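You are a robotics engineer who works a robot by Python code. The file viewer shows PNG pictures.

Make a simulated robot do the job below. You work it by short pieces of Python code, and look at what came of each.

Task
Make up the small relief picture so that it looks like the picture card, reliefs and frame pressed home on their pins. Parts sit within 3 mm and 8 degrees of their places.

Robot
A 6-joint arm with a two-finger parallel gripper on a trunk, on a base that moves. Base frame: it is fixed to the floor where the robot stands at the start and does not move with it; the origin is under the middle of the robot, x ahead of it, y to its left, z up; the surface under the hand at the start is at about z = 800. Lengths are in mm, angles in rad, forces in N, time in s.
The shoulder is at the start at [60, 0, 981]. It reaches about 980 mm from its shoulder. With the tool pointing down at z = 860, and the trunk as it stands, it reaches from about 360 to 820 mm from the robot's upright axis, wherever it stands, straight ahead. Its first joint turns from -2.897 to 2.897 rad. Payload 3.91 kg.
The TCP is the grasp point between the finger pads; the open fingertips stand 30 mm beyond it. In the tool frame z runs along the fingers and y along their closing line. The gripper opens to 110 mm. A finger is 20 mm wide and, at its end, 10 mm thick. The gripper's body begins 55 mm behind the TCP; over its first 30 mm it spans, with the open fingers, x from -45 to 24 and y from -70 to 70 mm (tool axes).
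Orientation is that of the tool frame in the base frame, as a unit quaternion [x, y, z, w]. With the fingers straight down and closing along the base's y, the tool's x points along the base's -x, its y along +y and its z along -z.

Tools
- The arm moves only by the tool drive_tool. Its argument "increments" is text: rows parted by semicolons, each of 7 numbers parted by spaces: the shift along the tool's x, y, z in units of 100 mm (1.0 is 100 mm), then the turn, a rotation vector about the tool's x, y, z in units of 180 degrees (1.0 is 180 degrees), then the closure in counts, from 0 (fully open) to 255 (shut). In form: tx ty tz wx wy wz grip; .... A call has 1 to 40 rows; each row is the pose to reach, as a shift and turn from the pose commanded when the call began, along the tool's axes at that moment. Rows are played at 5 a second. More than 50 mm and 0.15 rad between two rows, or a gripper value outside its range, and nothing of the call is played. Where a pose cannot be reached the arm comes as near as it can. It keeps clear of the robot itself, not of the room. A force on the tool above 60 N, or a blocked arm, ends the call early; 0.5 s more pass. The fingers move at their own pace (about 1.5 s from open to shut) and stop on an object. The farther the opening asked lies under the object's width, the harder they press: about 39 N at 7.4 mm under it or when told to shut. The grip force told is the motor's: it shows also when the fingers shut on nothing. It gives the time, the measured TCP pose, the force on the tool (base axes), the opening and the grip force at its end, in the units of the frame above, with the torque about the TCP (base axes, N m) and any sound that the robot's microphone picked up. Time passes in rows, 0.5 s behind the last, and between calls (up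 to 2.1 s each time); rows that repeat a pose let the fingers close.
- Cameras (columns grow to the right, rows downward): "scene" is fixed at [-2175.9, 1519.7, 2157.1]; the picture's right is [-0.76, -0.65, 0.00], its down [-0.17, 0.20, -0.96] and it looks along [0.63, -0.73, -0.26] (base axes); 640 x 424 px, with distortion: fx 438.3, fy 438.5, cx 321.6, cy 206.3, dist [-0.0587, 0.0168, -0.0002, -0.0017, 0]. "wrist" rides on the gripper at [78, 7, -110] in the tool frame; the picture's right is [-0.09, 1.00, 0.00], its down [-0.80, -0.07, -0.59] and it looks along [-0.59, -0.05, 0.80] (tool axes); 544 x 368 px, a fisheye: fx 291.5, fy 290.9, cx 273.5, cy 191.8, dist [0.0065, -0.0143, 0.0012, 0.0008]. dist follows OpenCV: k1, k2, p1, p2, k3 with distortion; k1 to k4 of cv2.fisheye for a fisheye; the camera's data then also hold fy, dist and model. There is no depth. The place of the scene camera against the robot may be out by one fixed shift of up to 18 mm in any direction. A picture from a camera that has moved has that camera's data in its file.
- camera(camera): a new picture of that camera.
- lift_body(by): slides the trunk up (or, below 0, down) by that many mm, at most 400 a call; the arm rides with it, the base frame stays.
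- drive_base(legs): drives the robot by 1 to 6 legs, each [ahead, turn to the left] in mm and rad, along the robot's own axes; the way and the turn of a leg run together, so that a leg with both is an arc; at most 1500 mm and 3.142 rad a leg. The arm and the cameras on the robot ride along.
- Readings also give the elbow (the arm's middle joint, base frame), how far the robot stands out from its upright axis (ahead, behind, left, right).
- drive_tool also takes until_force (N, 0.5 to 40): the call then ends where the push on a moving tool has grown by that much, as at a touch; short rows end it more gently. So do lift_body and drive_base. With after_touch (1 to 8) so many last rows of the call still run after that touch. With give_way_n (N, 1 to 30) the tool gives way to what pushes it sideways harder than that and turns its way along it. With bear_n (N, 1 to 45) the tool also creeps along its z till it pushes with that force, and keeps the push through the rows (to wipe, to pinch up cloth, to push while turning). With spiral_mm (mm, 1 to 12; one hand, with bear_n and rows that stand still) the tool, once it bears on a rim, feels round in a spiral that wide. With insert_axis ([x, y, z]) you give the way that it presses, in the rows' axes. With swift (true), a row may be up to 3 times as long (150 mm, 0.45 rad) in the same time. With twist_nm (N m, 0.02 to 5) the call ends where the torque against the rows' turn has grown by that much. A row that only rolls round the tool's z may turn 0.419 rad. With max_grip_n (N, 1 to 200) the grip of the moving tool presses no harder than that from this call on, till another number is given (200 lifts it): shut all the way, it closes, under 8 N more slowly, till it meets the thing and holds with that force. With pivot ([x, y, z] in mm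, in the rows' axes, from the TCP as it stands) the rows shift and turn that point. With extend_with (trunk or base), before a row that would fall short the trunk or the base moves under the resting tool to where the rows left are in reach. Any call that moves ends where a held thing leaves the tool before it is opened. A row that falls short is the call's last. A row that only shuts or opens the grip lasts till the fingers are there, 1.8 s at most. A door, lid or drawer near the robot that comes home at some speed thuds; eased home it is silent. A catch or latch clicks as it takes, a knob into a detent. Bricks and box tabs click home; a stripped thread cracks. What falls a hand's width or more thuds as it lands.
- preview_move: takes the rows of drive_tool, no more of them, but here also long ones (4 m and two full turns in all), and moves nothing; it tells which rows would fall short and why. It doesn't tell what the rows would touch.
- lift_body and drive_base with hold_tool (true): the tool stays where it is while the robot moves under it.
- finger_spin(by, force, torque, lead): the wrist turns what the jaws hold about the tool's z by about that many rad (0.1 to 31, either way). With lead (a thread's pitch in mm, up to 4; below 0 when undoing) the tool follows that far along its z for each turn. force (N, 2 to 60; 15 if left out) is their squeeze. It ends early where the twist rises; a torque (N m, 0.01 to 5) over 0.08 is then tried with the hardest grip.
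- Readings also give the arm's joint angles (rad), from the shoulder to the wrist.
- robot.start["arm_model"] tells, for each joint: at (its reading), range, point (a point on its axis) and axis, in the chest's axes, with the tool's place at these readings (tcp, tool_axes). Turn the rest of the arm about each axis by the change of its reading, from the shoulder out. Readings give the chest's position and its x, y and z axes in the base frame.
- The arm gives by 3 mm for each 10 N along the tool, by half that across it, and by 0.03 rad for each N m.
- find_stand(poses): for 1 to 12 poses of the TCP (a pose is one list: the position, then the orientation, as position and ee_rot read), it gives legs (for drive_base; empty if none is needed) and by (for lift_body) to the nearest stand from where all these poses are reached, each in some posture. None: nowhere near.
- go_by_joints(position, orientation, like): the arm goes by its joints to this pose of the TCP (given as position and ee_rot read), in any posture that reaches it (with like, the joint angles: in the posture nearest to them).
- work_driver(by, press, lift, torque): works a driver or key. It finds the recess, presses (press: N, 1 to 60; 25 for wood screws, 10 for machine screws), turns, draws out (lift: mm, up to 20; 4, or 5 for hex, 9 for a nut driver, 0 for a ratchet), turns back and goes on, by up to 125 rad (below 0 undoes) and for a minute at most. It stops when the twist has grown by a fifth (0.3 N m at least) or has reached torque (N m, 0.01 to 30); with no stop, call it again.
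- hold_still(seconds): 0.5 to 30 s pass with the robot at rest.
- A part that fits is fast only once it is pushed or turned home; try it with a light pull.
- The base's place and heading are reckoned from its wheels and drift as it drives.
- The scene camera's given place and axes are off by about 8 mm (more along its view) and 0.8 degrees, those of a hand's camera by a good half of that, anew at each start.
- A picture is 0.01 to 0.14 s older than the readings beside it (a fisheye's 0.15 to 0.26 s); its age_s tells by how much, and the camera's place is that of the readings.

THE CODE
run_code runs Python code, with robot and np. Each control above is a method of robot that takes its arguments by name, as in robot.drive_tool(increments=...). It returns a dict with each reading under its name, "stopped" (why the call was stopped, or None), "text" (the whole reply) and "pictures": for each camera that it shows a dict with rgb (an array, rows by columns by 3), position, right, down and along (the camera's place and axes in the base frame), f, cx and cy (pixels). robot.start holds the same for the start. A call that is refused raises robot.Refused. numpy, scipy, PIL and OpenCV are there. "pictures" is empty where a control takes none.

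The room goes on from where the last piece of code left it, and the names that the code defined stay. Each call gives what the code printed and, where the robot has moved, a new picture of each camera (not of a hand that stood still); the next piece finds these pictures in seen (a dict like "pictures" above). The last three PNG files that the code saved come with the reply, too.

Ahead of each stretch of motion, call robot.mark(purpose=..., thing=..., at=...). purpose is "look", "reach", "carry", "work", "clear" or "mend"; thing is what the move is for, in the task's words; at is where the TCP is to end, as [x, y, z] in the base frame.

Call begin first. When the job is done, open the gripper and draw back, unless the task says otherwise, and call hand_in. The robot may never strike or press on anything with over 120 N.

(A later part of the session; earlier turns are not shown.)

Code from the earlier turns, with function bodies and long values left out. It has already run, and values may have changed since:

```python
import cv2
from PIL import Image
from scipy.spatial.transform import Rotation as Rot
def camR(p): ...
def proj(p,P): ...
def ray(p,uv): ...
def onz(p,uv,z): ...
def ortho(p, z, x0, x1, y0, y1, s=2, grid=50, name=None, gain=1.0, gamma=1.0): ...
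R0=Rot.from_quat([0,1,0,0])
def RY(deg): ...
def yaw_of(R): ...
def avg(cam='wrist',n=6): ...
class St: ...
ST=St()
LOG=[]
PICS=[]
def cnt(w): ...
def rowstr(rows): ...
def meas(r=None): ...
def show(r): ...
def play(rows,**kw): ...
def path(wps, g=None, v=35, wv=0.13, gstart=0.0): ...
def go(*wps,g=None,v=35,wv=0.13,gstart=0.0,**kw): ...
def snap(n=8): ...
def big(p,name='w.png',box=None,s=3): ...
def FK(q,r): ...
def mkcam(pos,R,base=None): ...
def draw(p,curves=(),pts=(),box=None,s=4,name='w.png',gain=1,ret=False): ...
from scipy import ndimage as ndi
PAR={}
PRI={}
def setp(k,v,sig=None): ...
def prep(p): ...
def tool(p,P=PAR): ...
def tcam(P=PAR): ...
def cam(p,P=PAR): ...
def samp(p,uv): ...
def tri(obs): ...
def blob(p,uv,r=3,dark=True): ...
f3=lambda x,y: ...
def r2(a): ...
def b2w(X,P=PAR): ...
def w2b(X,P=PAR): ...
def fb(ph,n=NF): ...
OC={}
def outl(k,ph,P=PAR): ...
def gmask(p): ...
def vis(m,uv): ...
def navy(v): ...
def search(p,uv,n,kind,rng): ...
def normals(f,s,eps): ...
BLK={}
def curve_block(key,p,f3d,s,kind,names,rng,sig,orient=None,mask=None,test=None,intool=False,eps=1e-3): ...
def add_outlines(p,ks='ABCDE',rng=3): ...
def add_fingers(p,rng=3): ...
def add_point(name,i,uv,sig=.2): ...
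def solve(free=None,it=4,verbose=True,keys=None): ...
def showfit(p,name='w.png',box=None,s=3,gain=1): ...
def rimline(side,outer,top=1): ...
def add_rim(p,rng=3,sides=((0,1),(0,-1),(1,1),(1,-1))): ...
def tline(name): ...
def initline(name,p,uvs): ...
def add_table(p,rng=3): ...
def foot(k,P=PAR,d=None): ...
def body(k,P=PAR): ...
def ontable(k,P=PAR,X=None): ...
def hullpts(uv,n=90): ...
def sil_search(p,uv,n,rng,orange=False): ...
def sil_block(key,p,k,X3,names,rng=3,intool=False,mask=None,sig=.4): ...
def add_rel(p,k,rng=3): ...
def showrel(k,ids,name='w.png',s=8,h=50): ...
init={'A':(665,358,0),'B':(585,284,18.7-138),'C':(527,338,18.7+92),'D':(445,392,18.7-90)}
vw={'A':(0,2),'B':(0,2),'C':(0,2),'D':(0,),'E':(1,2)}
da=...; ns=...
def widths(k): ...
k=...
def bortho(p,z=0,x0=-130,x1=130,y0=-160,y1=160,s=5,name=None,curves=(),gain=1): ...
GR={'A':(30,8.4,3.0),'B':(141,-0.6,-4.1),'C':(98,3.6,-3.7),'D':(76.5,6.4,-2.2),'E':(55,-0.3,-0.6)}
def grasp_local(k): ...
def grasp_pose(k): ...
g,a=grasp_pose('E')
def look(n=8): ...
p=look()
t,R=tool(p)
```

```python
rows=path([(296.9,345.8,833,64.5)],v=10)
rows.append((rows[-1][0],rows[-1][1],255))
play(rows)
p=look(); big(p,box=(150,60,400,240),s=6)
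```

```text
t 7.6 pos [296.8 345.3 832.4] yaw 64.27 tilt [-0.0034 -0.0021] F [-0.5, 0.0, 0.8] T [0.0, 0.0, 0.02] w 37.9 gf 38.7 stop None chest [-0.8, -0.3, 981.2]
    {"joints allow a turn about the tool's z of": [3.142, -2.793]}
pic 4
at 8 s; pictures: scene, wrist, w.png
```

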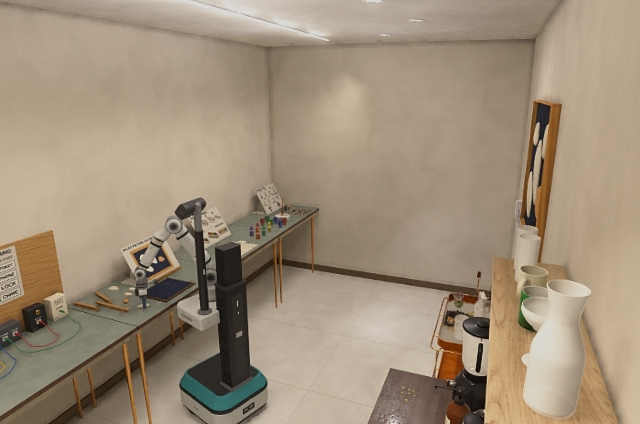

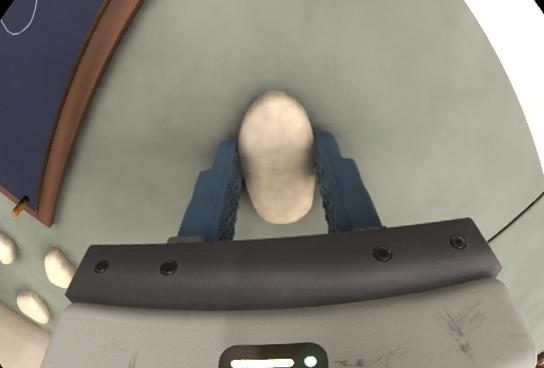

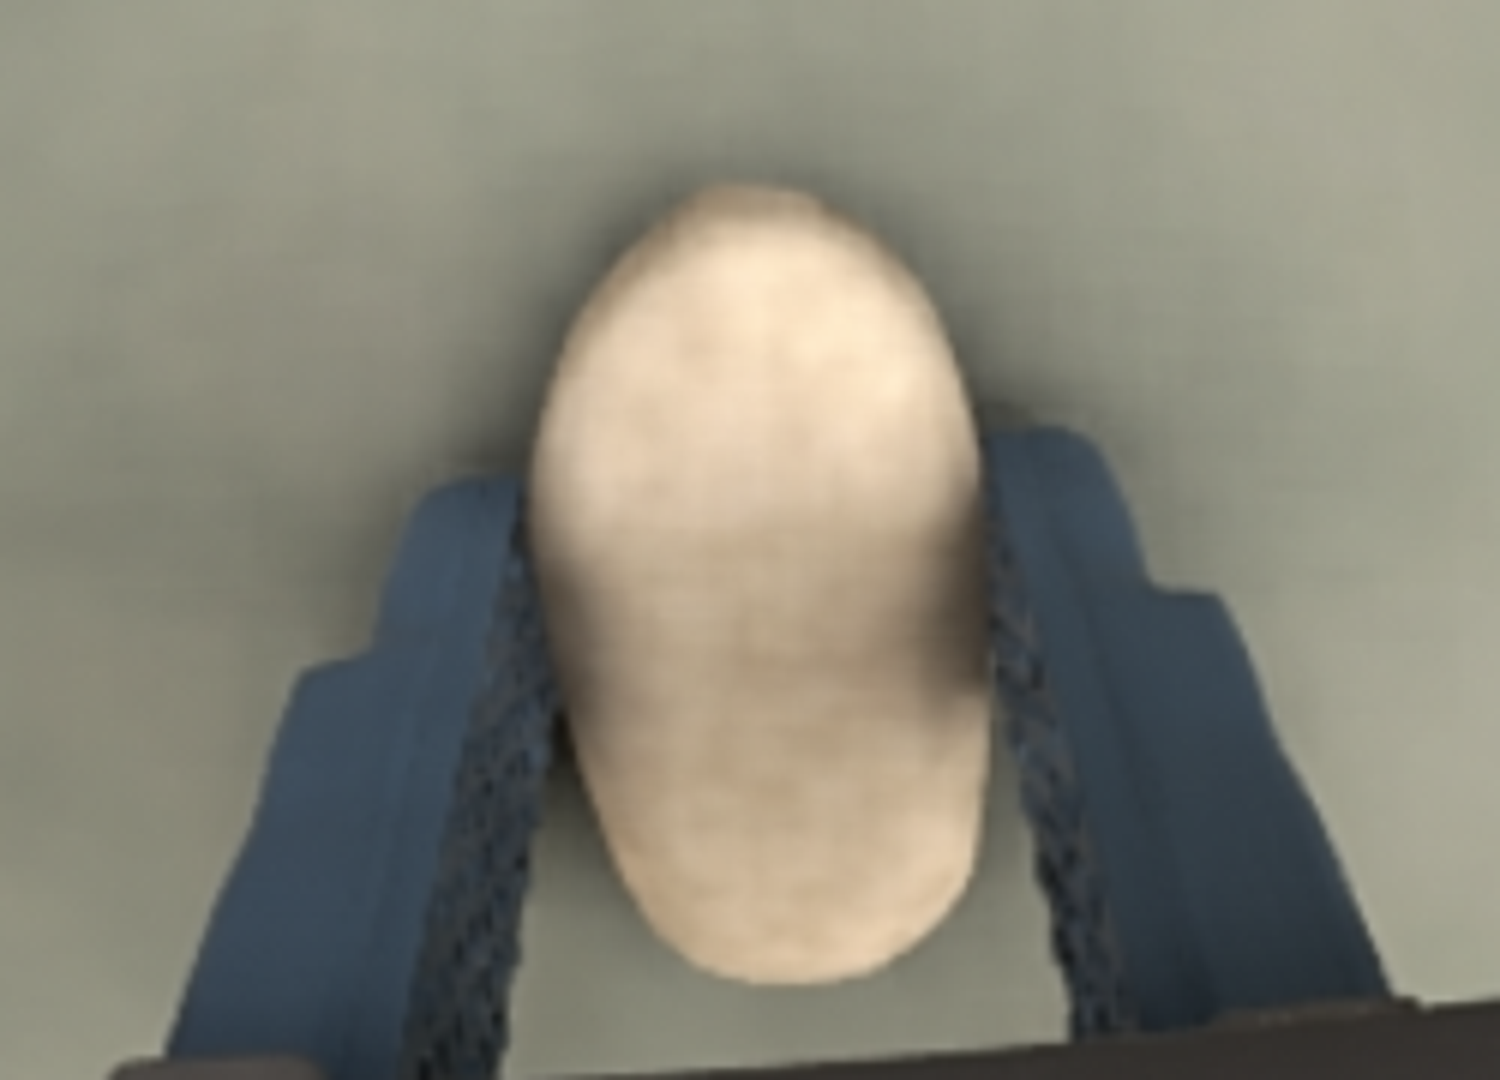

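```python
def handT(k,P=PAR):
    h=P['h'+k]; return R0.apply(h[:3]), R0*Rot.from_rotvec([h[3]*1e-3,h[4]*1e-3,0])*Rot.from_euler('z',h[5],degrees=True)
def inhand(k,P=PAR,X=None):
    t,R=handT(k,P); return t+R.apply(body(k,P) if X is None else X)
def partworld(p,k,P=PAR):
    t,R=tool(p,P); th,Rh=handT(k,P); return t+R.apply(th),R*Rh
def init_hand(p,k):
    t,R=tool(p); L=R*R0.inv(); x,y,a=PAR['t'+k]
    pos=L.inv().apply(np.array([x,y,PAR['zt'][0]])-t); Rl=L.inv()*Rot.from_euler('z',a,degrees=True)
    az=a-yaw_of(R); tl=(Rl*Rot.from_euler('z',-az,degrees=True)).as_rotvec()*1e3
    setp('h'+k,[*pos,tl[0],tl[1],az],[3,3,3,30,30,10])
    def f(P):
        X,Rw=partworld(p,k,P); z=Rw.apply([0,0,1]); return np.array([(X[2]-P['zt'][0])/.15,z[0]/.004,z[1]/.004])*.3
    BLK[(p['id'],'rest'+k)]=dict(f=f,names=['c%d'%p['id'],'h'+k,'zt'],sig=.3,sc=3,m=np.zeros((0,2)),pic=p['id'])
def handmask(p):
    m=np.ones((368,544),np.uint8); m[232:]=0; tc=tcam(); w=p['width']/2
    for s in(-1,1):
        V=np.array([[x,s*y,z] for x in(-13,12) for y in(w-2,w+10) for z in np.linspace(32,-20,5)])
        cv2.fillConvexPoly(m,cv2.convexHull(np.round(proj(tc,V)).astype(np.int32)),0)
    return m>0
def add_held(p,k,rng=3):
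    hd=np.zeros((368,544),np.uint8); cv2.fillConvexPoly(hd,cv2.convexHull(np.round(proj(tcam(),inhand(k))).astype(np.int32)),1)
    p['hide']=p.get('hide',False)|(cv2.dilate(hd,np.ones((3,3),np.uint8))>0)
    return sil_block((p['id'],'h'+k),p,k,lambda P:inhand(k,P),['h'+k,'sh'+k],rng,intool=True,mask=handmask(p))
OPEN='ABCDE'
def register(p,held=None,rels='',rngs=(4,2.5)):
    for rng in rngs:
        o=(add_held(p,held,rng) if held else None,add_outlines(p,OPEN,rng=rng),add_rim(p,rng),add_table(p,rng),[add_rel(p,k,rng) for k in rels])
        solve(['c%d'%p['id']]+(['h'+held] if held else [])+['t'+k for k in rels],verbose=False,it=3)
    print(o)
def marks(p,name='w.png',box=None,s=3,curves=(),gain=1): draw(p,curves,np.vstack([b['m'] for b in BLK.values() if b['pic']==p['id']]),s=s,box=box,name=name,gain=gain)
def place_pose(k,h=0):
    # tool pose that puts the held part level at its place, h above the board
    th,Rh=handT(k); Rw=Rot.from_euler('z',PAR['board'][3]*1e-3); R=Rw*Rh.inv()
    return b2w([*OC[k],h])-R.apply(th),R
def place_err(p,k):
    X,Rw=partworld(p,k); b=w2b(X); M=Rw.as_matrix(); a=np.degrees(np.arctan2(M[1,0],M[0,0])-PAR['board'][3]*1e-3); a=(a+180)%360-180
    e=X-b2w([*OC[k],0]); print('part err (base) xy',np.round(e[:2],2),'height %.2f'%e[2],'yaw %.2f'%a,'tilt',np.round(M[:2,2],4)); return e,a
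p=PICS[4]; init_hand(p,'E'); print(PAR['hE']); register(p,'E'); solve(['c4','hE']);
t,R=place_pose('E',13); a=yaw_of(R); print(t,a)
robot.mark(purpose='carry',thing='oval white relief',at=[float(t[0]),float(t[1]),float(t[2]-13)])
go((299,338,868,65),(325,255,882,69),(t[0]-1,t[1]+5,870,a),(*t,a),v=30)
p=look(); register(p,'E'); solve(verbose=['zt','board','he','hE','shE','c5'],it=3); place_err(p,'E'); print(ST.p,tool(p)[0]); marks(p)
```

```text
[  0.80160395   1.25587389 -31.99299253  -3.42986966  -4.16654829 -54.80177236]
(72, [0, 0, 0, 0, 12], [7, 4, 0, 0, 0], [7, 11], [])
median |r| 0.138 n 116 step 0.000
  c4 [0.06 0.86 0.51 0.7  0.24 1.02] +- [0.24 0.2  0.12 1.26 0.89 1.09]
  hE [ -0.1    0.76 -32.48  -3.29  -4.77 -54.49] +- [0.1  0.05 0.15 3.9  3.36 0.14]
[354.54601756 161.31061831 856.61855683] 73.21131197218618
t 9.7 pos [350.2 179.5 872.8] yaw 72.75 tilt [-0.0008  0.0044] F [-0.3, -0.8, -0.7] T [0.0, -0.03, 0.01] w 0.1 gf 30.6 stop stopped in row 9: the held thing left the tool; the commanded pose is now the measured one chest [-0.9, -0.1, 981.2]
    {"joints allow a turn about the tool's z of": [3.665, -2.269], 'stopped in row 9': 'the held thing left the tool; the commanded pose is now the measured one'}
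pic 5
(0, [90, 84, 84, 32, 44], [26, 27, 17, 17, 13, 0, 0], [0, 34], [])
median |r| 0.110 n 3078 step 1.702
  board [414.89 116.99 811.3  327.05] +- [0.66 0.37 0.69 1.66]
  c5 [ 0.34 -0.23 -0.27  1.02  1.71 -0.18] +- [0.25 0.25 0.24 1.01 0.89 0.76]
  hE [ -0.16   0.63 -32.24  -4.43  -4.39 -54.43] +- [0.28 0.06 0.69 3.91 3.62 0.15]
  he [-3.74 -1.73  3.56 -3.55 -0.04 10.59] +- [0.24 0.18 0.58 0.85 1.09 1.16]
  shE [ 0.38 11.28  5.18  7.36] +- [0.06 0.35 1.57 2.52]
  zt [800.63] +- [0.75]
part err (base) xy [-3.93 18.07] height 29.47 yaw -0.45 tilt [-0.0024 -0.0081]
[350.2 179.5 872.8] [350.38432911 179.05637548 873.0073497 ]
at 10 s; pictures: scene, wrist, w.png
```

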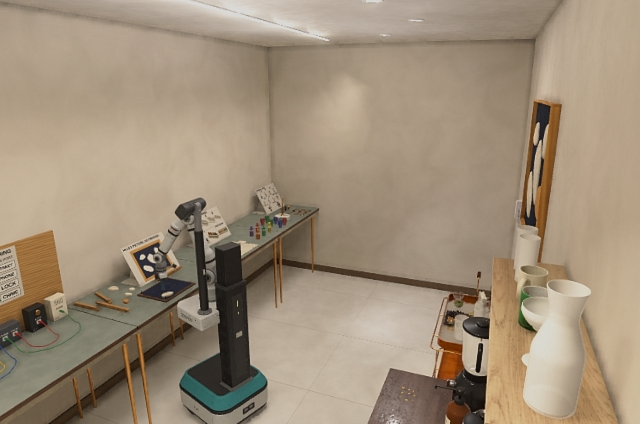

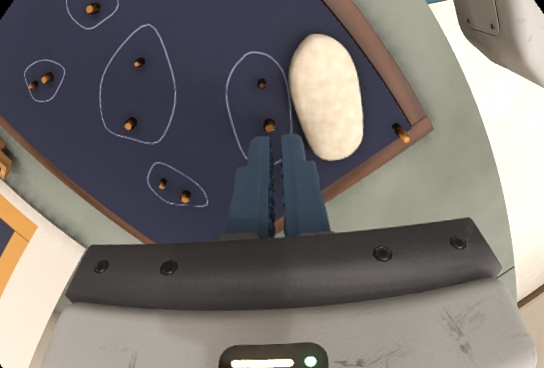

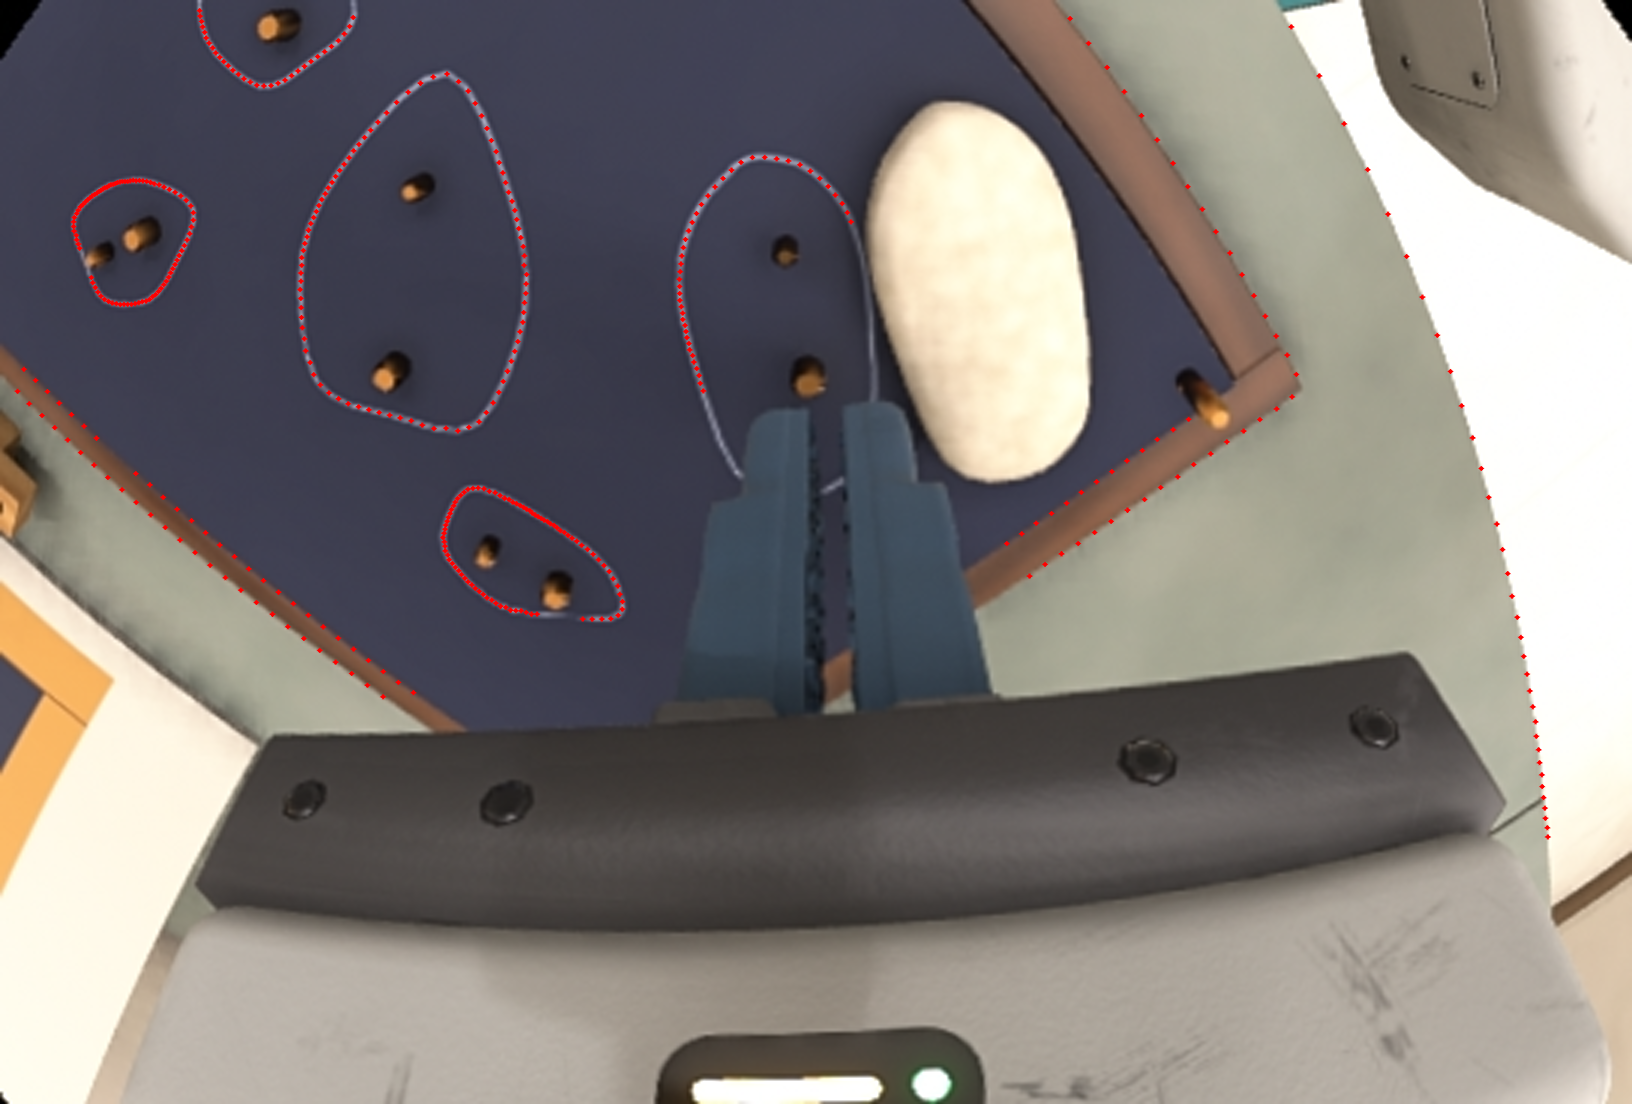

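```python
print(LOG[-1]['text'])
t1=draw(PICS[3],box=(0,212,100,322),s=8,ret=True); t2=draw(PICS[4],box=(0,222,100,332),s=8,ret=True)
Image.fromarray(np.hstack([t1,t2])).save('a.png')
p=PICS[4]; w=p['width']/2+PAR['fing'][0]; tc=tcam()
cs=[proj(tc,[[9.8,s*w,-40],[9.8,s*w,0],[9.8,s*w,30],[-9.8,s*w,30],[-9.8,s*w,0],[-9.8,s*w,-20]]) for s in(-1,1)]
t1=draw(p,cs,box=(190,80,370,245),s=5,gain=1.8,ret=True)
p=PICS[3]; w=p['width']/2+PAR['fing'][0]
cs=[proj(tc,[[9.8,s*w,-40],[9.8,s*w,0],[9.8,s*w,30],[-9.8,s*w,30],[-9.8,s*w,0],[-9.8,s*w,-20]]) for s in(-1,1)]
t2=draw(p,cs,box=(190,80,370,245),s=5,gain=1.8,ret=True)
Image.fromarray(np.hstack([t1,t2])).save('b.png')
draw(PICS[5],box=(215,20,425,175),s=7,name='c.png')
```

```text
time: 9.7
position: [350.2, 179.5, 872.8]
ee_rot: [-0.593, 0.805, 0.002, 0.001]
wrist_force: [-0.3, -0.8, -0.7]
wrist_torque: [0.0, -0.03, 0.01]
width: 0.1
grip_force: 30.6
joint angles: [-0.55, 0.176, 0.0, 2.389, 0.009, 0.574, -0.724]
elbow: [151.2, 56.8, 1367.8]
joints allow a turn about the tool's z of: [3.665, -2.269]
trunk travel left (down, up): [-406.0, 204.0]
robot x, y, heading: [-2.2, -3.0, 0.002]
stands out: [411.0, 260.0, 266.0, 263.0]
chest position: [-0.9, -0.1, 981.2]
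chest axes: [[1.0, 0.0, 0.0001], [0.0, 1.0, -0.0002], [-0.0001, 0.0002, 1.0]]
stopped in row 9: the held thing left the tool; the commanded pose is now the measured one
at 10 s; pictures: a.png, b.png, c.png
```

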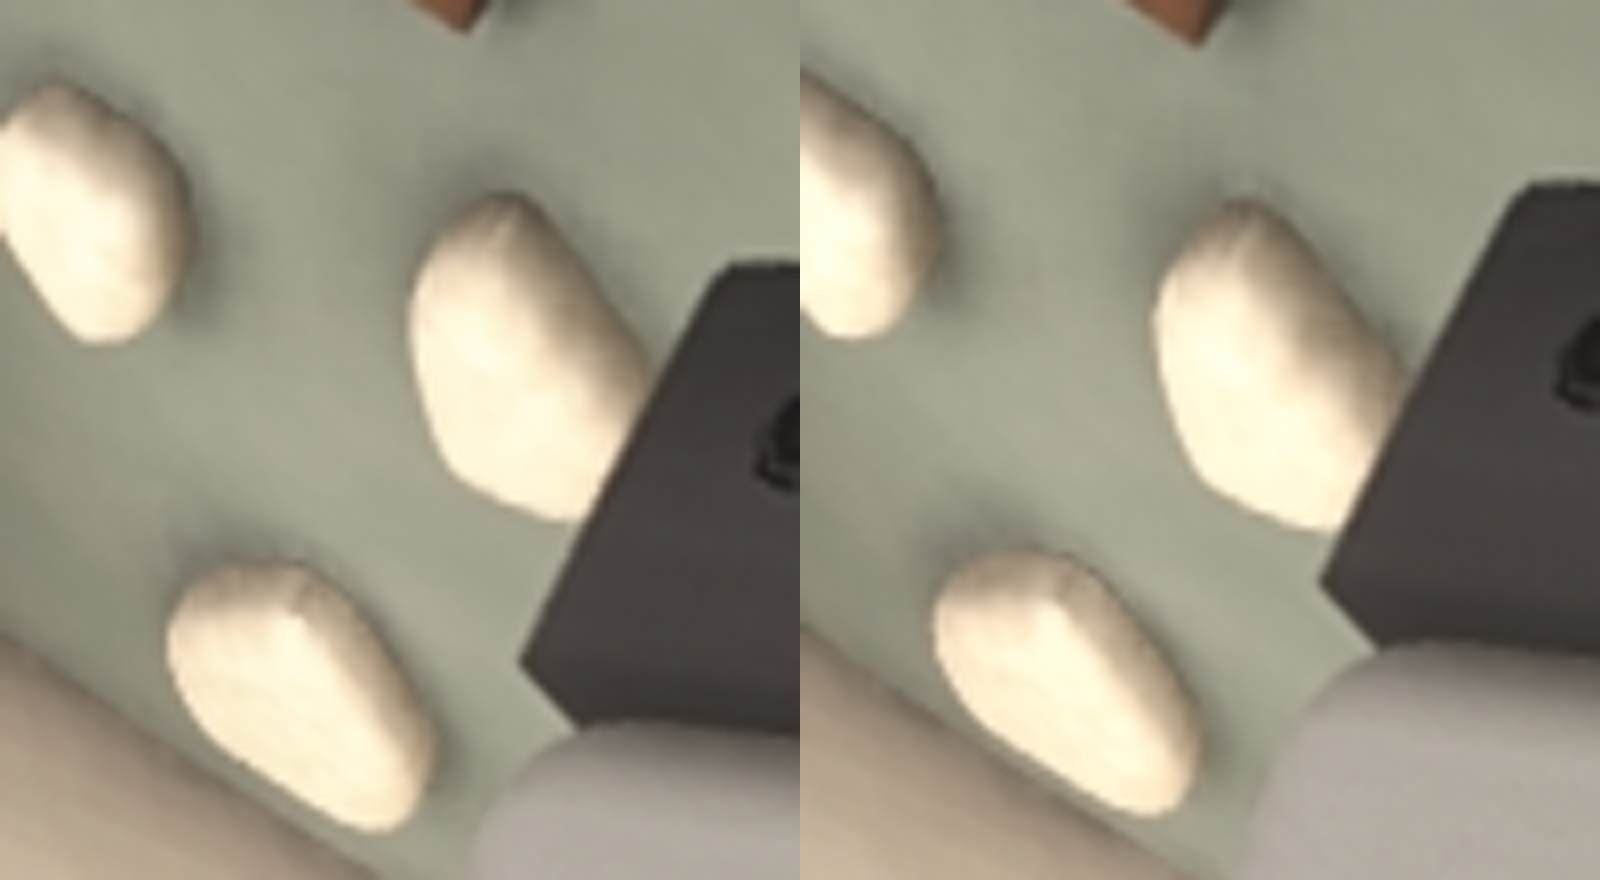

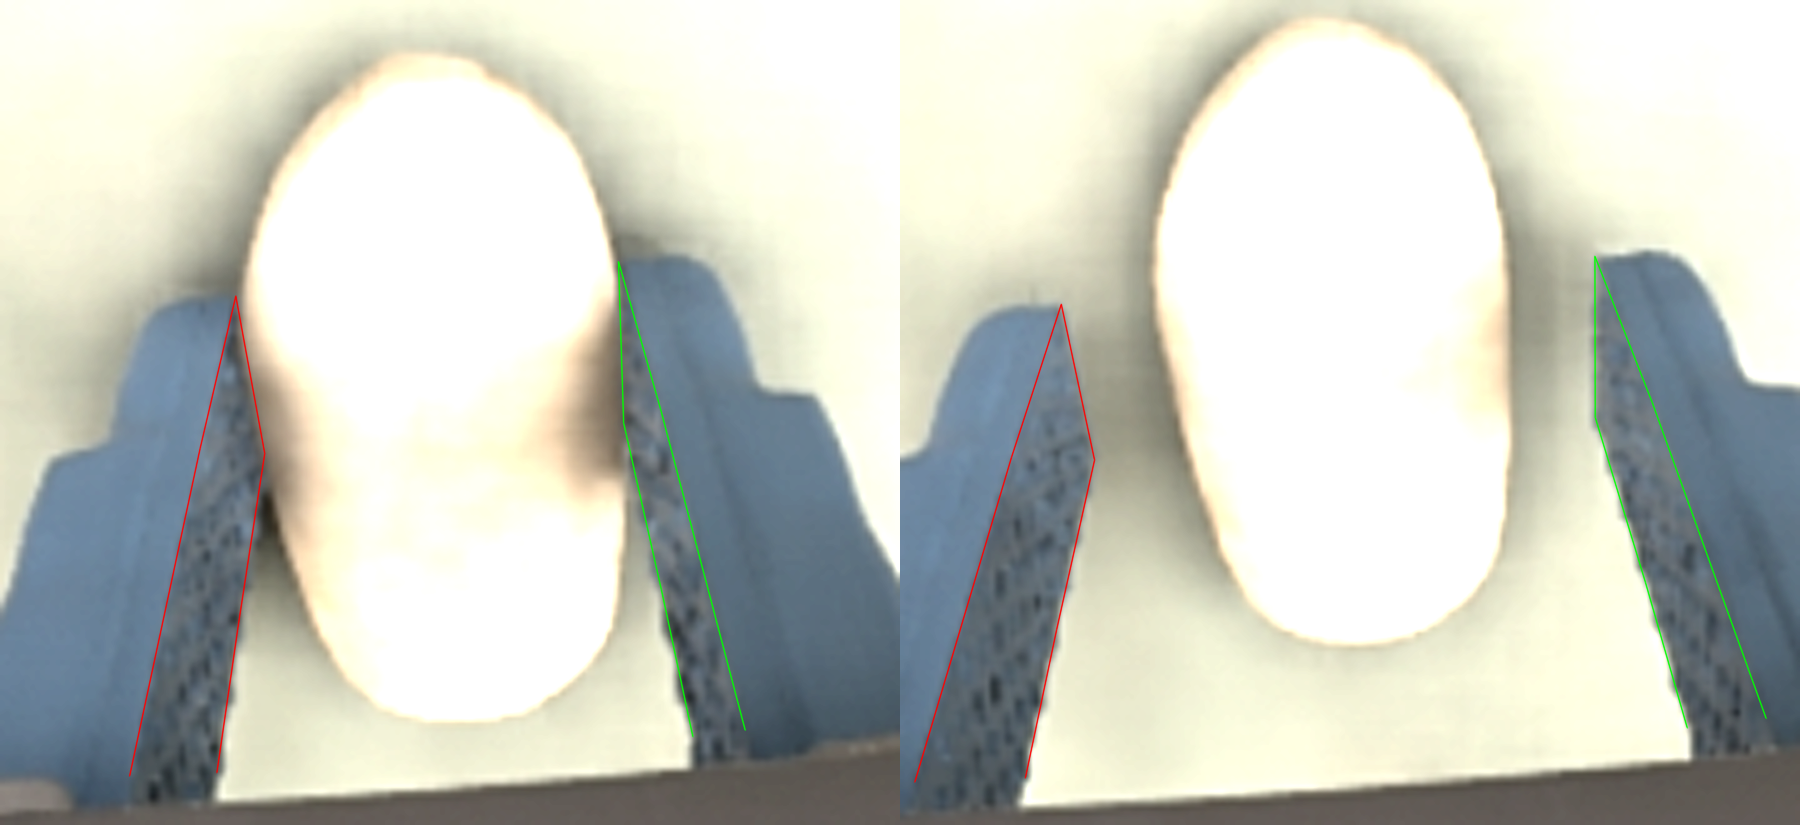

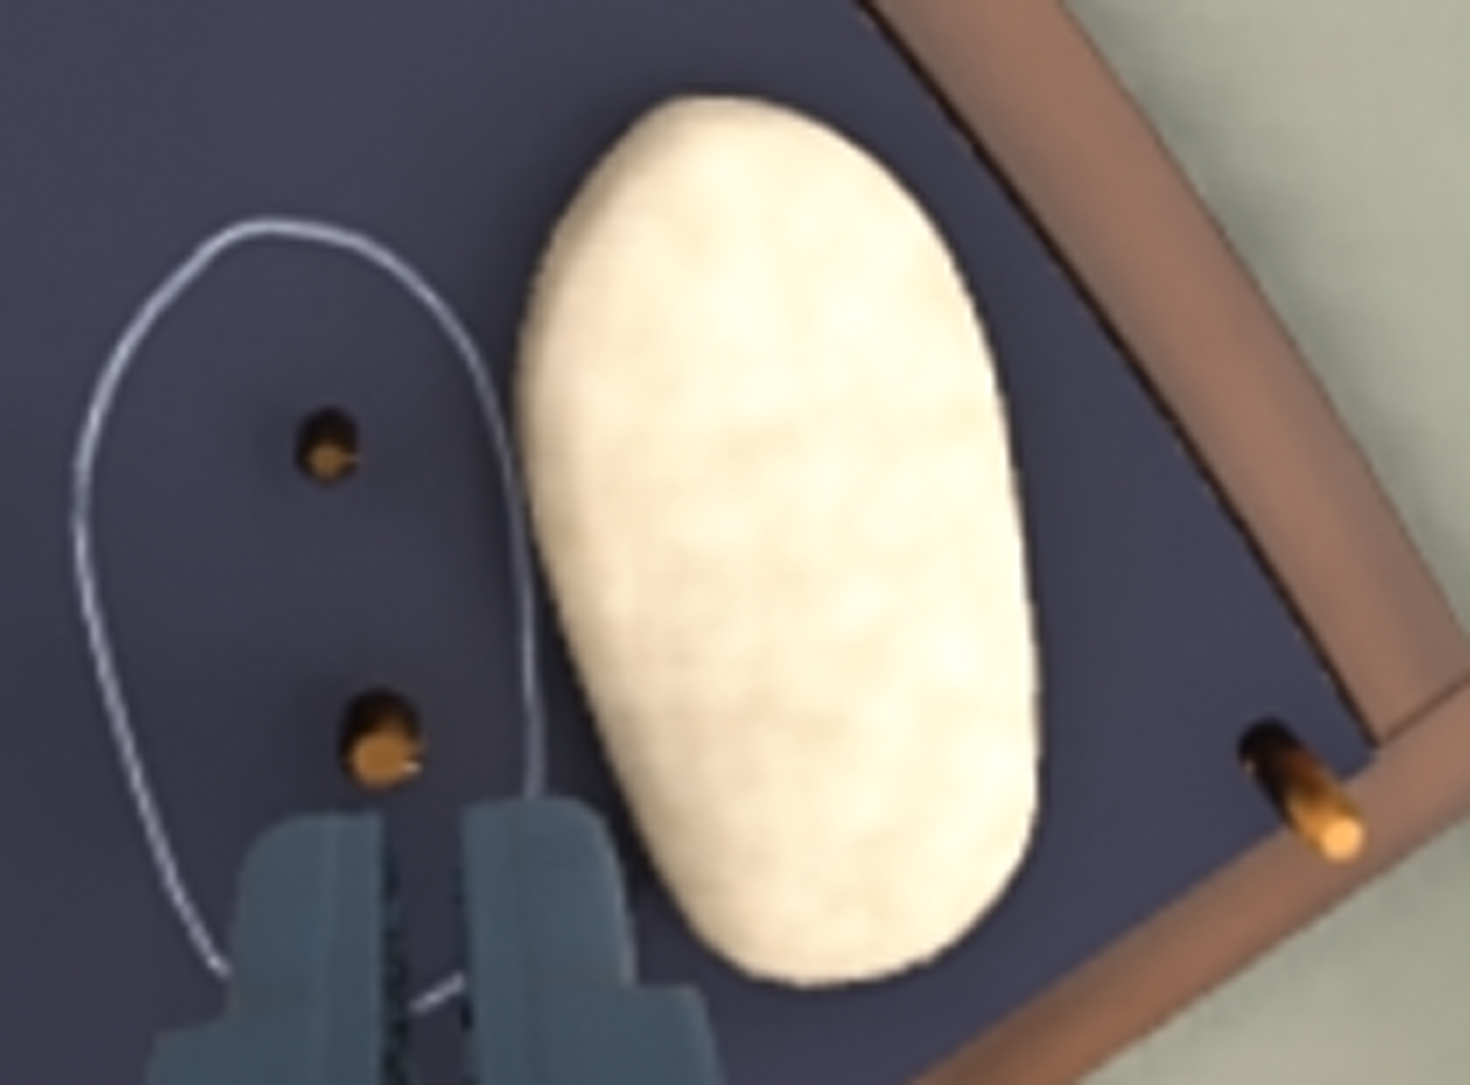

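```python
p=PICS[5]; p.pop('hide',None)
setp('c5',PAR['c5']); PRI['c5']=(np.zeros(6),np.array([1,1,1,2,2,2]))
def body(k,P=PAR):
    d,hw,hd,e,tp=P['sh'+k]; F=foot(k,P); c=F.mean(0)*0+CEN[k]; t=np.linspace(0,np.pi/2*.97,10)
    rings=[np.c_[F,np.zeros(len(F))]]+[np.c_[c+(F-c)*(1-tp/100)*np.cos(a)**(e/10),np.full(len(F),hw+hd*np.sin(a))] for a in t]
    return np.vstack(rings)
def centroid(F):
    G=np.roll(F,-1,0); cr=F[:,0]*G[:,1]-F[:,1]*G[:,0]; return ((F+G)*cr[:,None]).sum(0)/3/cr.sum()
CEN={k:centroid(foot(k)) for k in 'ABCDE'}
for k in 'ABCDE': setp('sh'+k,[0.2,9,6,7,2],[1,4,4,3,10])
def onboard(k,name,P=PAR):
    x,y,a=P[name]; X=body(k,P); return np.c_[X[:,:2]@r2(np.radians(a)).T+[x,y],X[:,2]+P['board'][2]]
c=onz(cam(p),[326,97],818)[0]; setp('fE',[c[0],c[1],15])
for rng in(8,5,3,2.5):
    n=sil_block((5,'fE'),p,'E',lambda P:onboard('E','fE',P),['fE','shE','board'],rng); solve(['fE'],verbose=False)
print(n,PAR['fE'])
for it in range(2):
    for k in 'ABC':
        print(k,[add_rel(PICS[i],k,3) for i in(0,2,3,4)]); solve(['t'+k,'sh'+k],verbose=False)
solve(verbose=['zt','board','he','fE','c5']+['sh'+k for k in 'ABCDE']+['t'+k for k in 'ABCD'],it=5)
for k,b in BLK.items():
    if k[1][0] in 'thf' and len(k)==2: r=b['f'](PAR); print(k,len(r),'%.2f %.2f'%(r.mean(),r.std()),end=' | ')
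showrel('C',(2,3,4),'a.png',s=9,h=30); showrel('A',(2,3,4),'b.png',s=9,h=30)
```

```text
75 [313.98128388 165.07299545  24.90810163]
A [0, 39, 54, 54]
B [20, 54, 40, 29]
C [37, 66, 35, 42]
A [0, 40, 54, 54]
B [20, 55, 40, 30]
C [38, 67, 35, 42]
median |r| 0.106 n 3408 step 0.341
  board [414.92 116.89 811.25 326.65] +- [0.68 0.38 0.71 1.66]
  c5 [ 0.41 -0.33 -0.31  1.3   2.09 -0.24] +- [0.28 0.28 0.27 1.14 0.95 0.81]
  fE [313.78 165.61  26.97] +- [0.31 0.31 0.21]
  he [-3.74 -1.68  3.54 -3.22 -0.05 10.7 ] +- [0.24 0.18 0.58 0.84 1.13 1.17]
  shA [0.85 9.36 7.54 6.89 2.76] +- [0.41 0.91 1.38 2.35 1.59]
  shB [-0.1   9.21  7.37  5.95 -1.94] +- [0.25 0.75 1.16 2.17 1.72]
  shC [ 0.1   9.37  8.    7.4  -1.04] +- [0.14 0.69 1.17 2.04 1.12]
  shD [0.27 9.4  8.06 6.4  2.68] +- [0.41 1.8  3.08 2.82 2.53]
  shE [ 0.46 10.47  8.93  7.63 -0.01] +- [0.07 0.4  2.02 2.   0.28]
  tA [692.85 356.34 -10.25] +- [1.11 0.77 0.92]
  tB [586.53 283.57 237.49] +- [0.67 0.49 1.08]
  tC [538.4  337.97 115.6 ] +- [0.55 0.49 0.54]
  tD [446.62 395.64 276.35] +- [0.48 0.79 1.57]
  zt [800.32] +- [0.73]
(0, 'tD') 48 0.03 0.26 | (1, 'tE') 43 0.12 0.19 | (2, 'tE') 120 -0.02 0.22 | (3, 'tE') 120 0.03 0.27 | (4, 'hE') 72 -0.01 0.20 | (5, 'fE') 75 -0.00 0.21 | (2, 'tA') 40 0.03 0.11 | (3, 'tA') 54 -0.04 0.10 | (4, 'tA') 54 0.01 0.12 | (0, 'tB') 20 0.04 0.10 | (2, 'tB') 55 -0.01 0.12 | (3, 'tB') 40 0.01 0.11 | (4, 'tB') 30 -0.01 0.10 | (0, 'tC') 38 0.10 0.27 | (2, 'tC') 67 -0.01 0.12 | (3, 'tC') 35 -0.02 0.11 | (4, 'tC') 42 -0.01 0.12 |
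at 10 s; pictures: a.png, b.png
```

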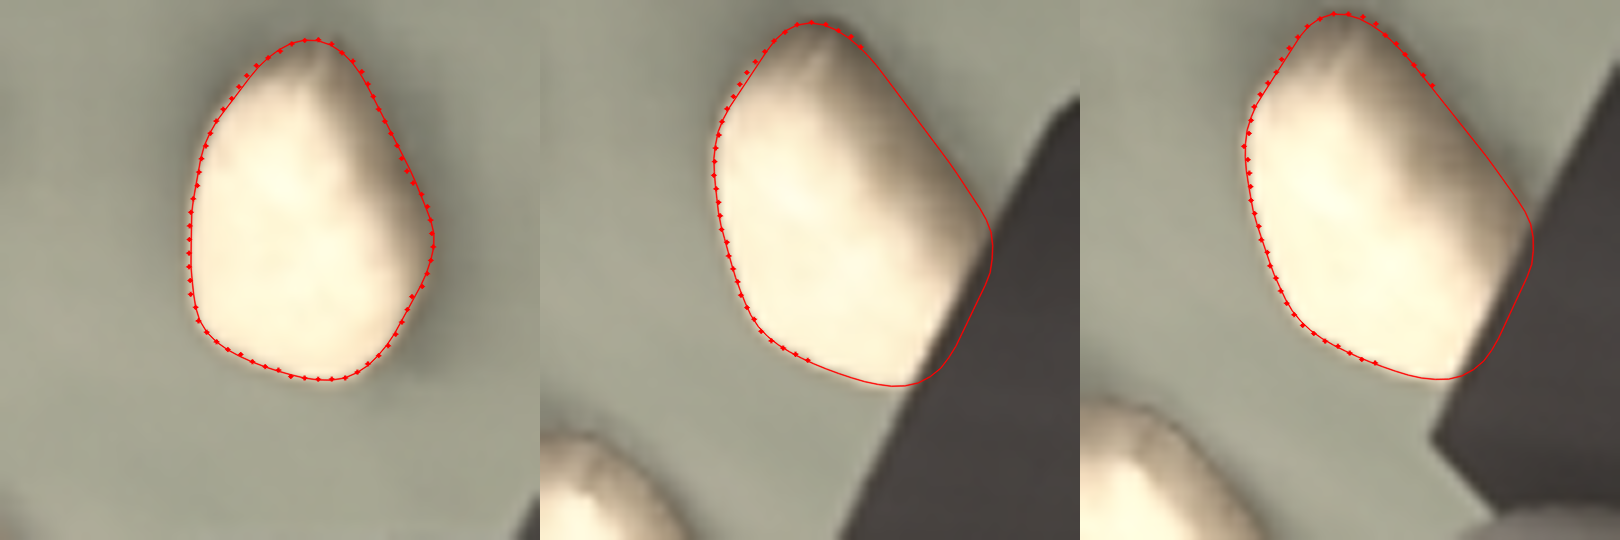

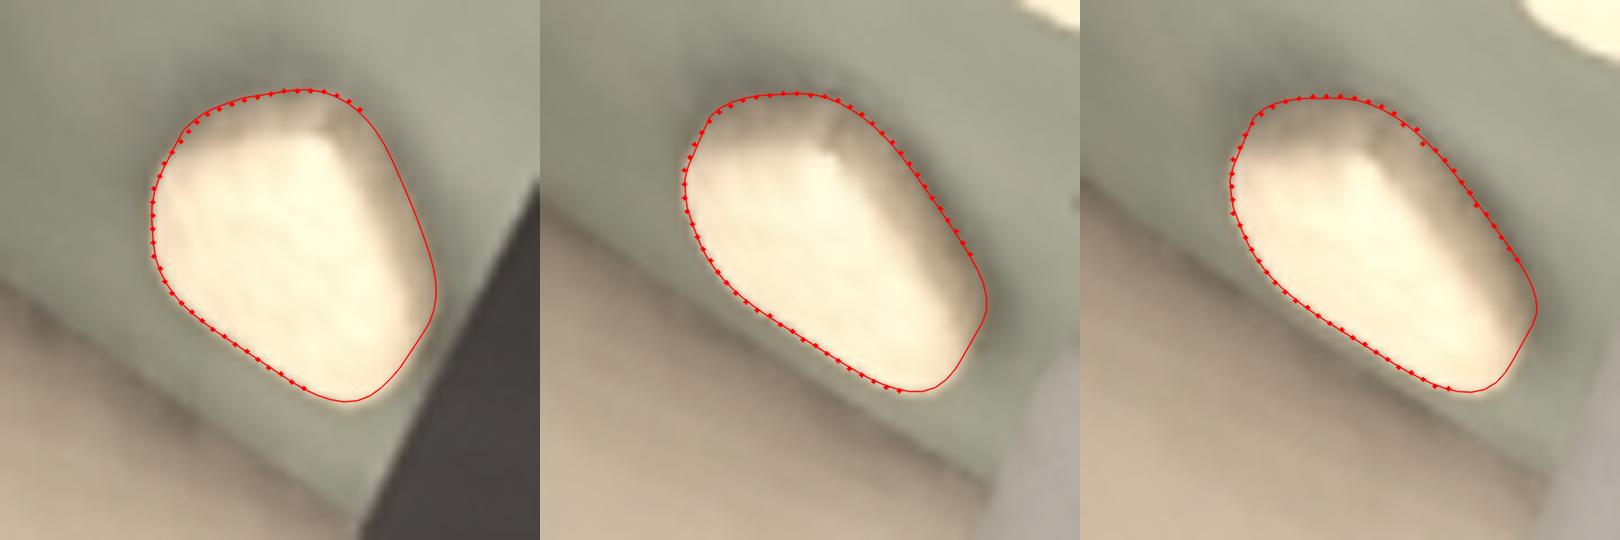

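```python
p=PICS[1]
pin0={'A1':(711,336),'A2':(710,228),'E1':(952,280),'E2':(920,215),'C1':(833,449),'C2':(786,434),'B1':(522,293),'B2':(489,313),'D1':(598,156),'D2':(551,114)}
PIN={}
for k,uv in pin0.items():
    X=onz(cam(p),f3(*uv),819)[0]; obs=[]
    for i in(0,1,2,5):
        u=proj(cam(PICS[i]),X); 
        if vis(gmask(PICS[i]),u[None])[0] and u[1]>4:
            rr=max(2.5,291*5/np.linalg.norm(X-cam(PICS[i])['position'])); b=blob(PICS[i],u,round(rr*4)/4,dark=False)
            if np.linalg.norm(b-u)<2: obs.append((i,b))
    X,res=tri(obs); PIN[k]=w2b(X); print(k,np.round(PIN[k],1),len(obs),np.abs(res).max())
g,a=grasp_local('E'); x,y,t=PAR['fE']; G=r2(np.radians(t))@g+[x,y]; A=a+t-.4; print(G,A)
for k in('E1','E2'): print(k,(b2w(PIN[k])[:2]-G)@r2(np.radians(A)))
print('corner',(b2w([-101,130])[:2]-G)@r2(np.radians(A)))
print(robot.preview_move(increments=rowstr([(np.array([*G,842]),RY(A),150)]))['text'])
marks(PICS[5],box=(215,20,425,175),s=6,curves=[hullpts(proj(cam(PICS[5]),onboard('E','fE')))[0]])
```

```text
A1 [24.2 10.4  7.1] 4 0.19
A2 [-12.9  -9.7   7.7] 3 0.14
E1 [-40.   75.4   6.4] 2 0.19
E2 [-54.9  51.9   8.1] 2 0.02
C1 [42.4 74.3  7.3] 4 0.24
C2 [46.3 55.3  7.2] 4 0.21
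B1 [ 41.8 -61.9   7.2] 3 0.16
B2 [ 55.7 -71.4   7. ] 2 0.04
D1 [-19.4 -57.2   8.2] 3 0.1
D2 [-25.7 -79.3   7.9] 2 0.22
[314.33214168 165.22597785] 81.56587302271615
E1 [ 15.76809302 -36.63814403]
E2 [-11.92010556 -33.99667139]
corner [36.53039296 42.60416329]
every row is in reach
at 10 s; pictures: scene, wrist, w.png
```

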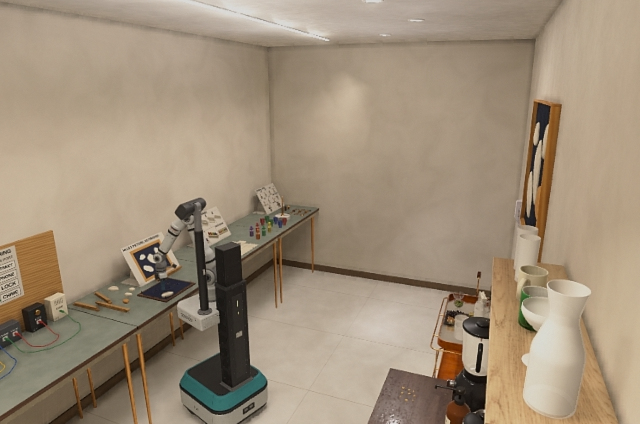

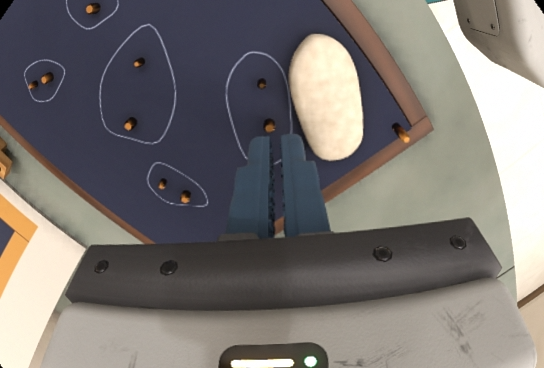

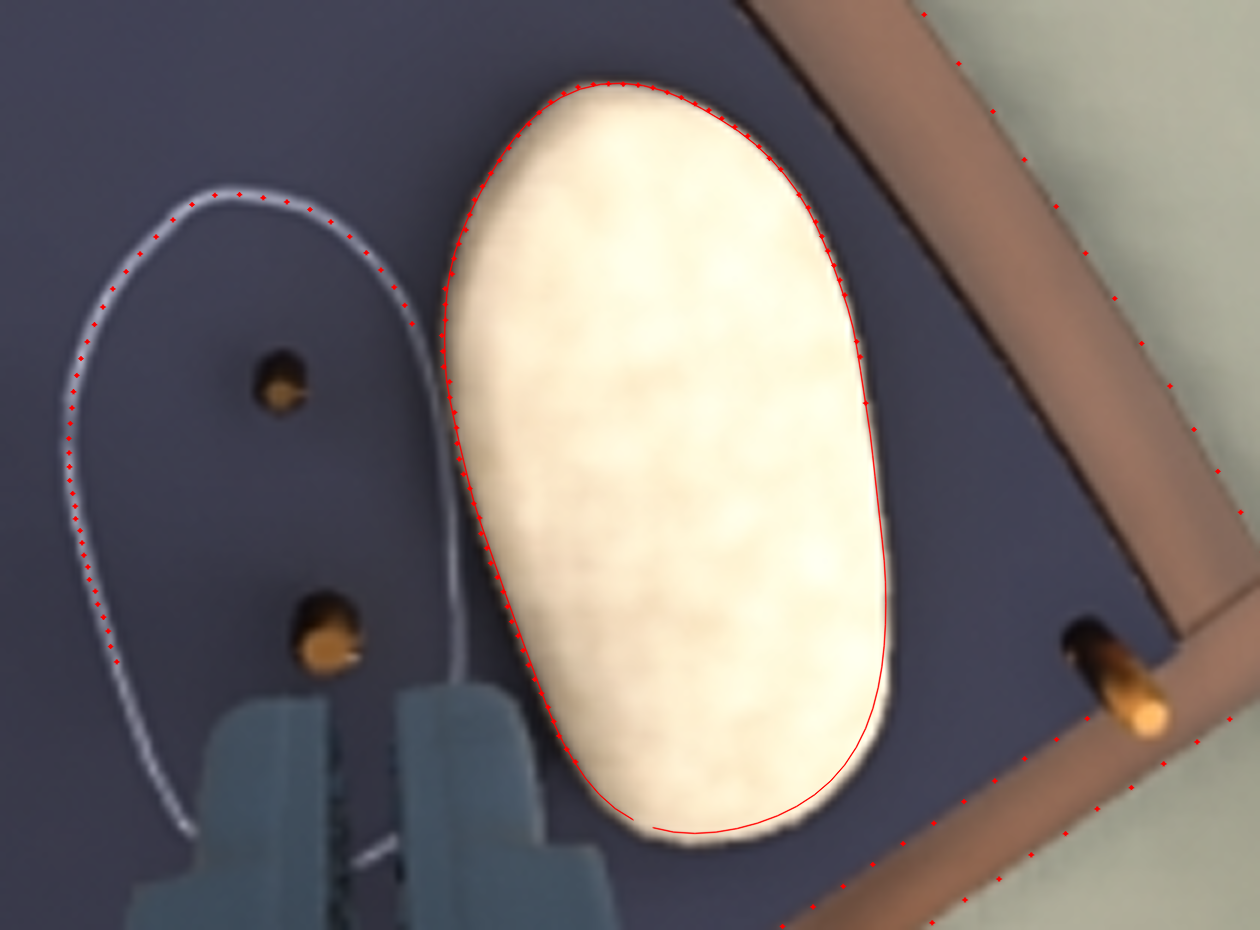

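```python
def sil_search(p,uv,n,rng,orange=False):
    t=np.arange(-rng-4,rng+4.01,.1); V=samp(p,uv[:,None,:]+t[None,:,None]*n[:,None,:]); N=np.arange(len(uv)); inner=np.abs(t)<=rng
    ch=(V[...,0]-V[...,2]) if orange else (V[...,0]-.7*V[...,1]-.3*V[...,2])
    sc=-ndi.gaussian_filter1d(ch,10,axis=1,order=1)*10; ic=np.argmax(np.where(inner,sc,-1e9),1)
    L=V@[.3,.59,.11]; sl=-ndi.gaussian_filter1d(L,4,axis=1,order=1)*10
    if orange: sl=np.abs(sl)
    il=np.argmax(np.where(inner,sl,-1e9),1)
    good=(sl[N,il]>(14 if orange else 24))&((np.abs(il-ic)<14)|(sl[N,il]>45))
    i=np.where(good,il,ic); ok=(np.abs(t[i])<rng-.15)&(good|(sc[N,ic]>2))
    a=V[N,i-25]; b=V[N,i+35]
    ok&=((a[:,0]>a[:,1]*1.01)|(a[:,0]>240))&(b[:,0]<b[:,1]*1.12+3)&(b[:,0]<215)
    return uv+t[i][:,None]*n,ok,good
G2=G+r2(np.radians(A))@[1.3,.6]
robot.mark(purpose='mend',thing='oval white relief',at=[float(G2[0]),float(G2[1]),842])
rows=path([(G2[0]+6,G2[1]+2,872,A-1),(*G2,863,A)],g=cnt(44),v=14); rows.append(rows[-1])
play(rows)
p=look(); OPEN='ABCD'; register(p); OPEN='ABCDE'
setp('gE',PAR['fE'])
for rng in(8,5,3,2.5):
    n=sil_block((p['id'],'gE'),p,'E',lambda P:onboard('E','gE',P),['gE','shE','board'],rng); solve(['gE'],verbose=False)
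BLK.pop((5,'fE'))
solve(verbose=['zt','board','he','gE','shE','c6'],it=3); print(n,tool(p)[0],ST.p)
marks(p,box=(150,20,425,240),s=5,curves=[hullpts(proj(cam(p),onboard('E','gE')))[0]])
```

```text
t 11.2 pos [313.8 166.3 862.3] yaw 81.33 tilt [0.0015 0.0013] F [-0.4, 0.2, 0.0] T [-0.01, -0.03, -0.01] w 44.3 gf 0.1 stop None chest [-0.7, -0.2, 981.2]
    {"joints allow a turn about the tool's z of": [3.84, -2.094]}
pic 6
(None, [90, 69, 75, 47], [18, 17, 17, 7, 14, 0, 0], [0, 13], [])
median |r| 0.105 n 3820 step 2.181
  board [415.18 116.98 811.02 327.13] +- [0.57 0.35 0.68 1.61]
  c6 [-0.41 -0.11  0.6  -0.41 -0.45 -0.65] +- [0.25 0.26 0.24 0.99 0.86 0.8 ]
  gE [313.85 165.87  27.72] +- [0.27 0.3  0.14]
  he [-3.78 -1.79  3.45 -3.85  0.2  10.42] +- [0.23 0.17 0.58 0.79 1.   1.14]
  shE [ 0.45 10.96 10.23  8.94 -0.48] +- [0.07 0.35 1.94 1.93 0.27]
  zt [799.33] +- [0.7]
120 [313.31223107 166.57572165 863.12329627] [313.92930451 166.59992188 863.        ]
at 11 s; pictures: scene, wrist, w.png
```

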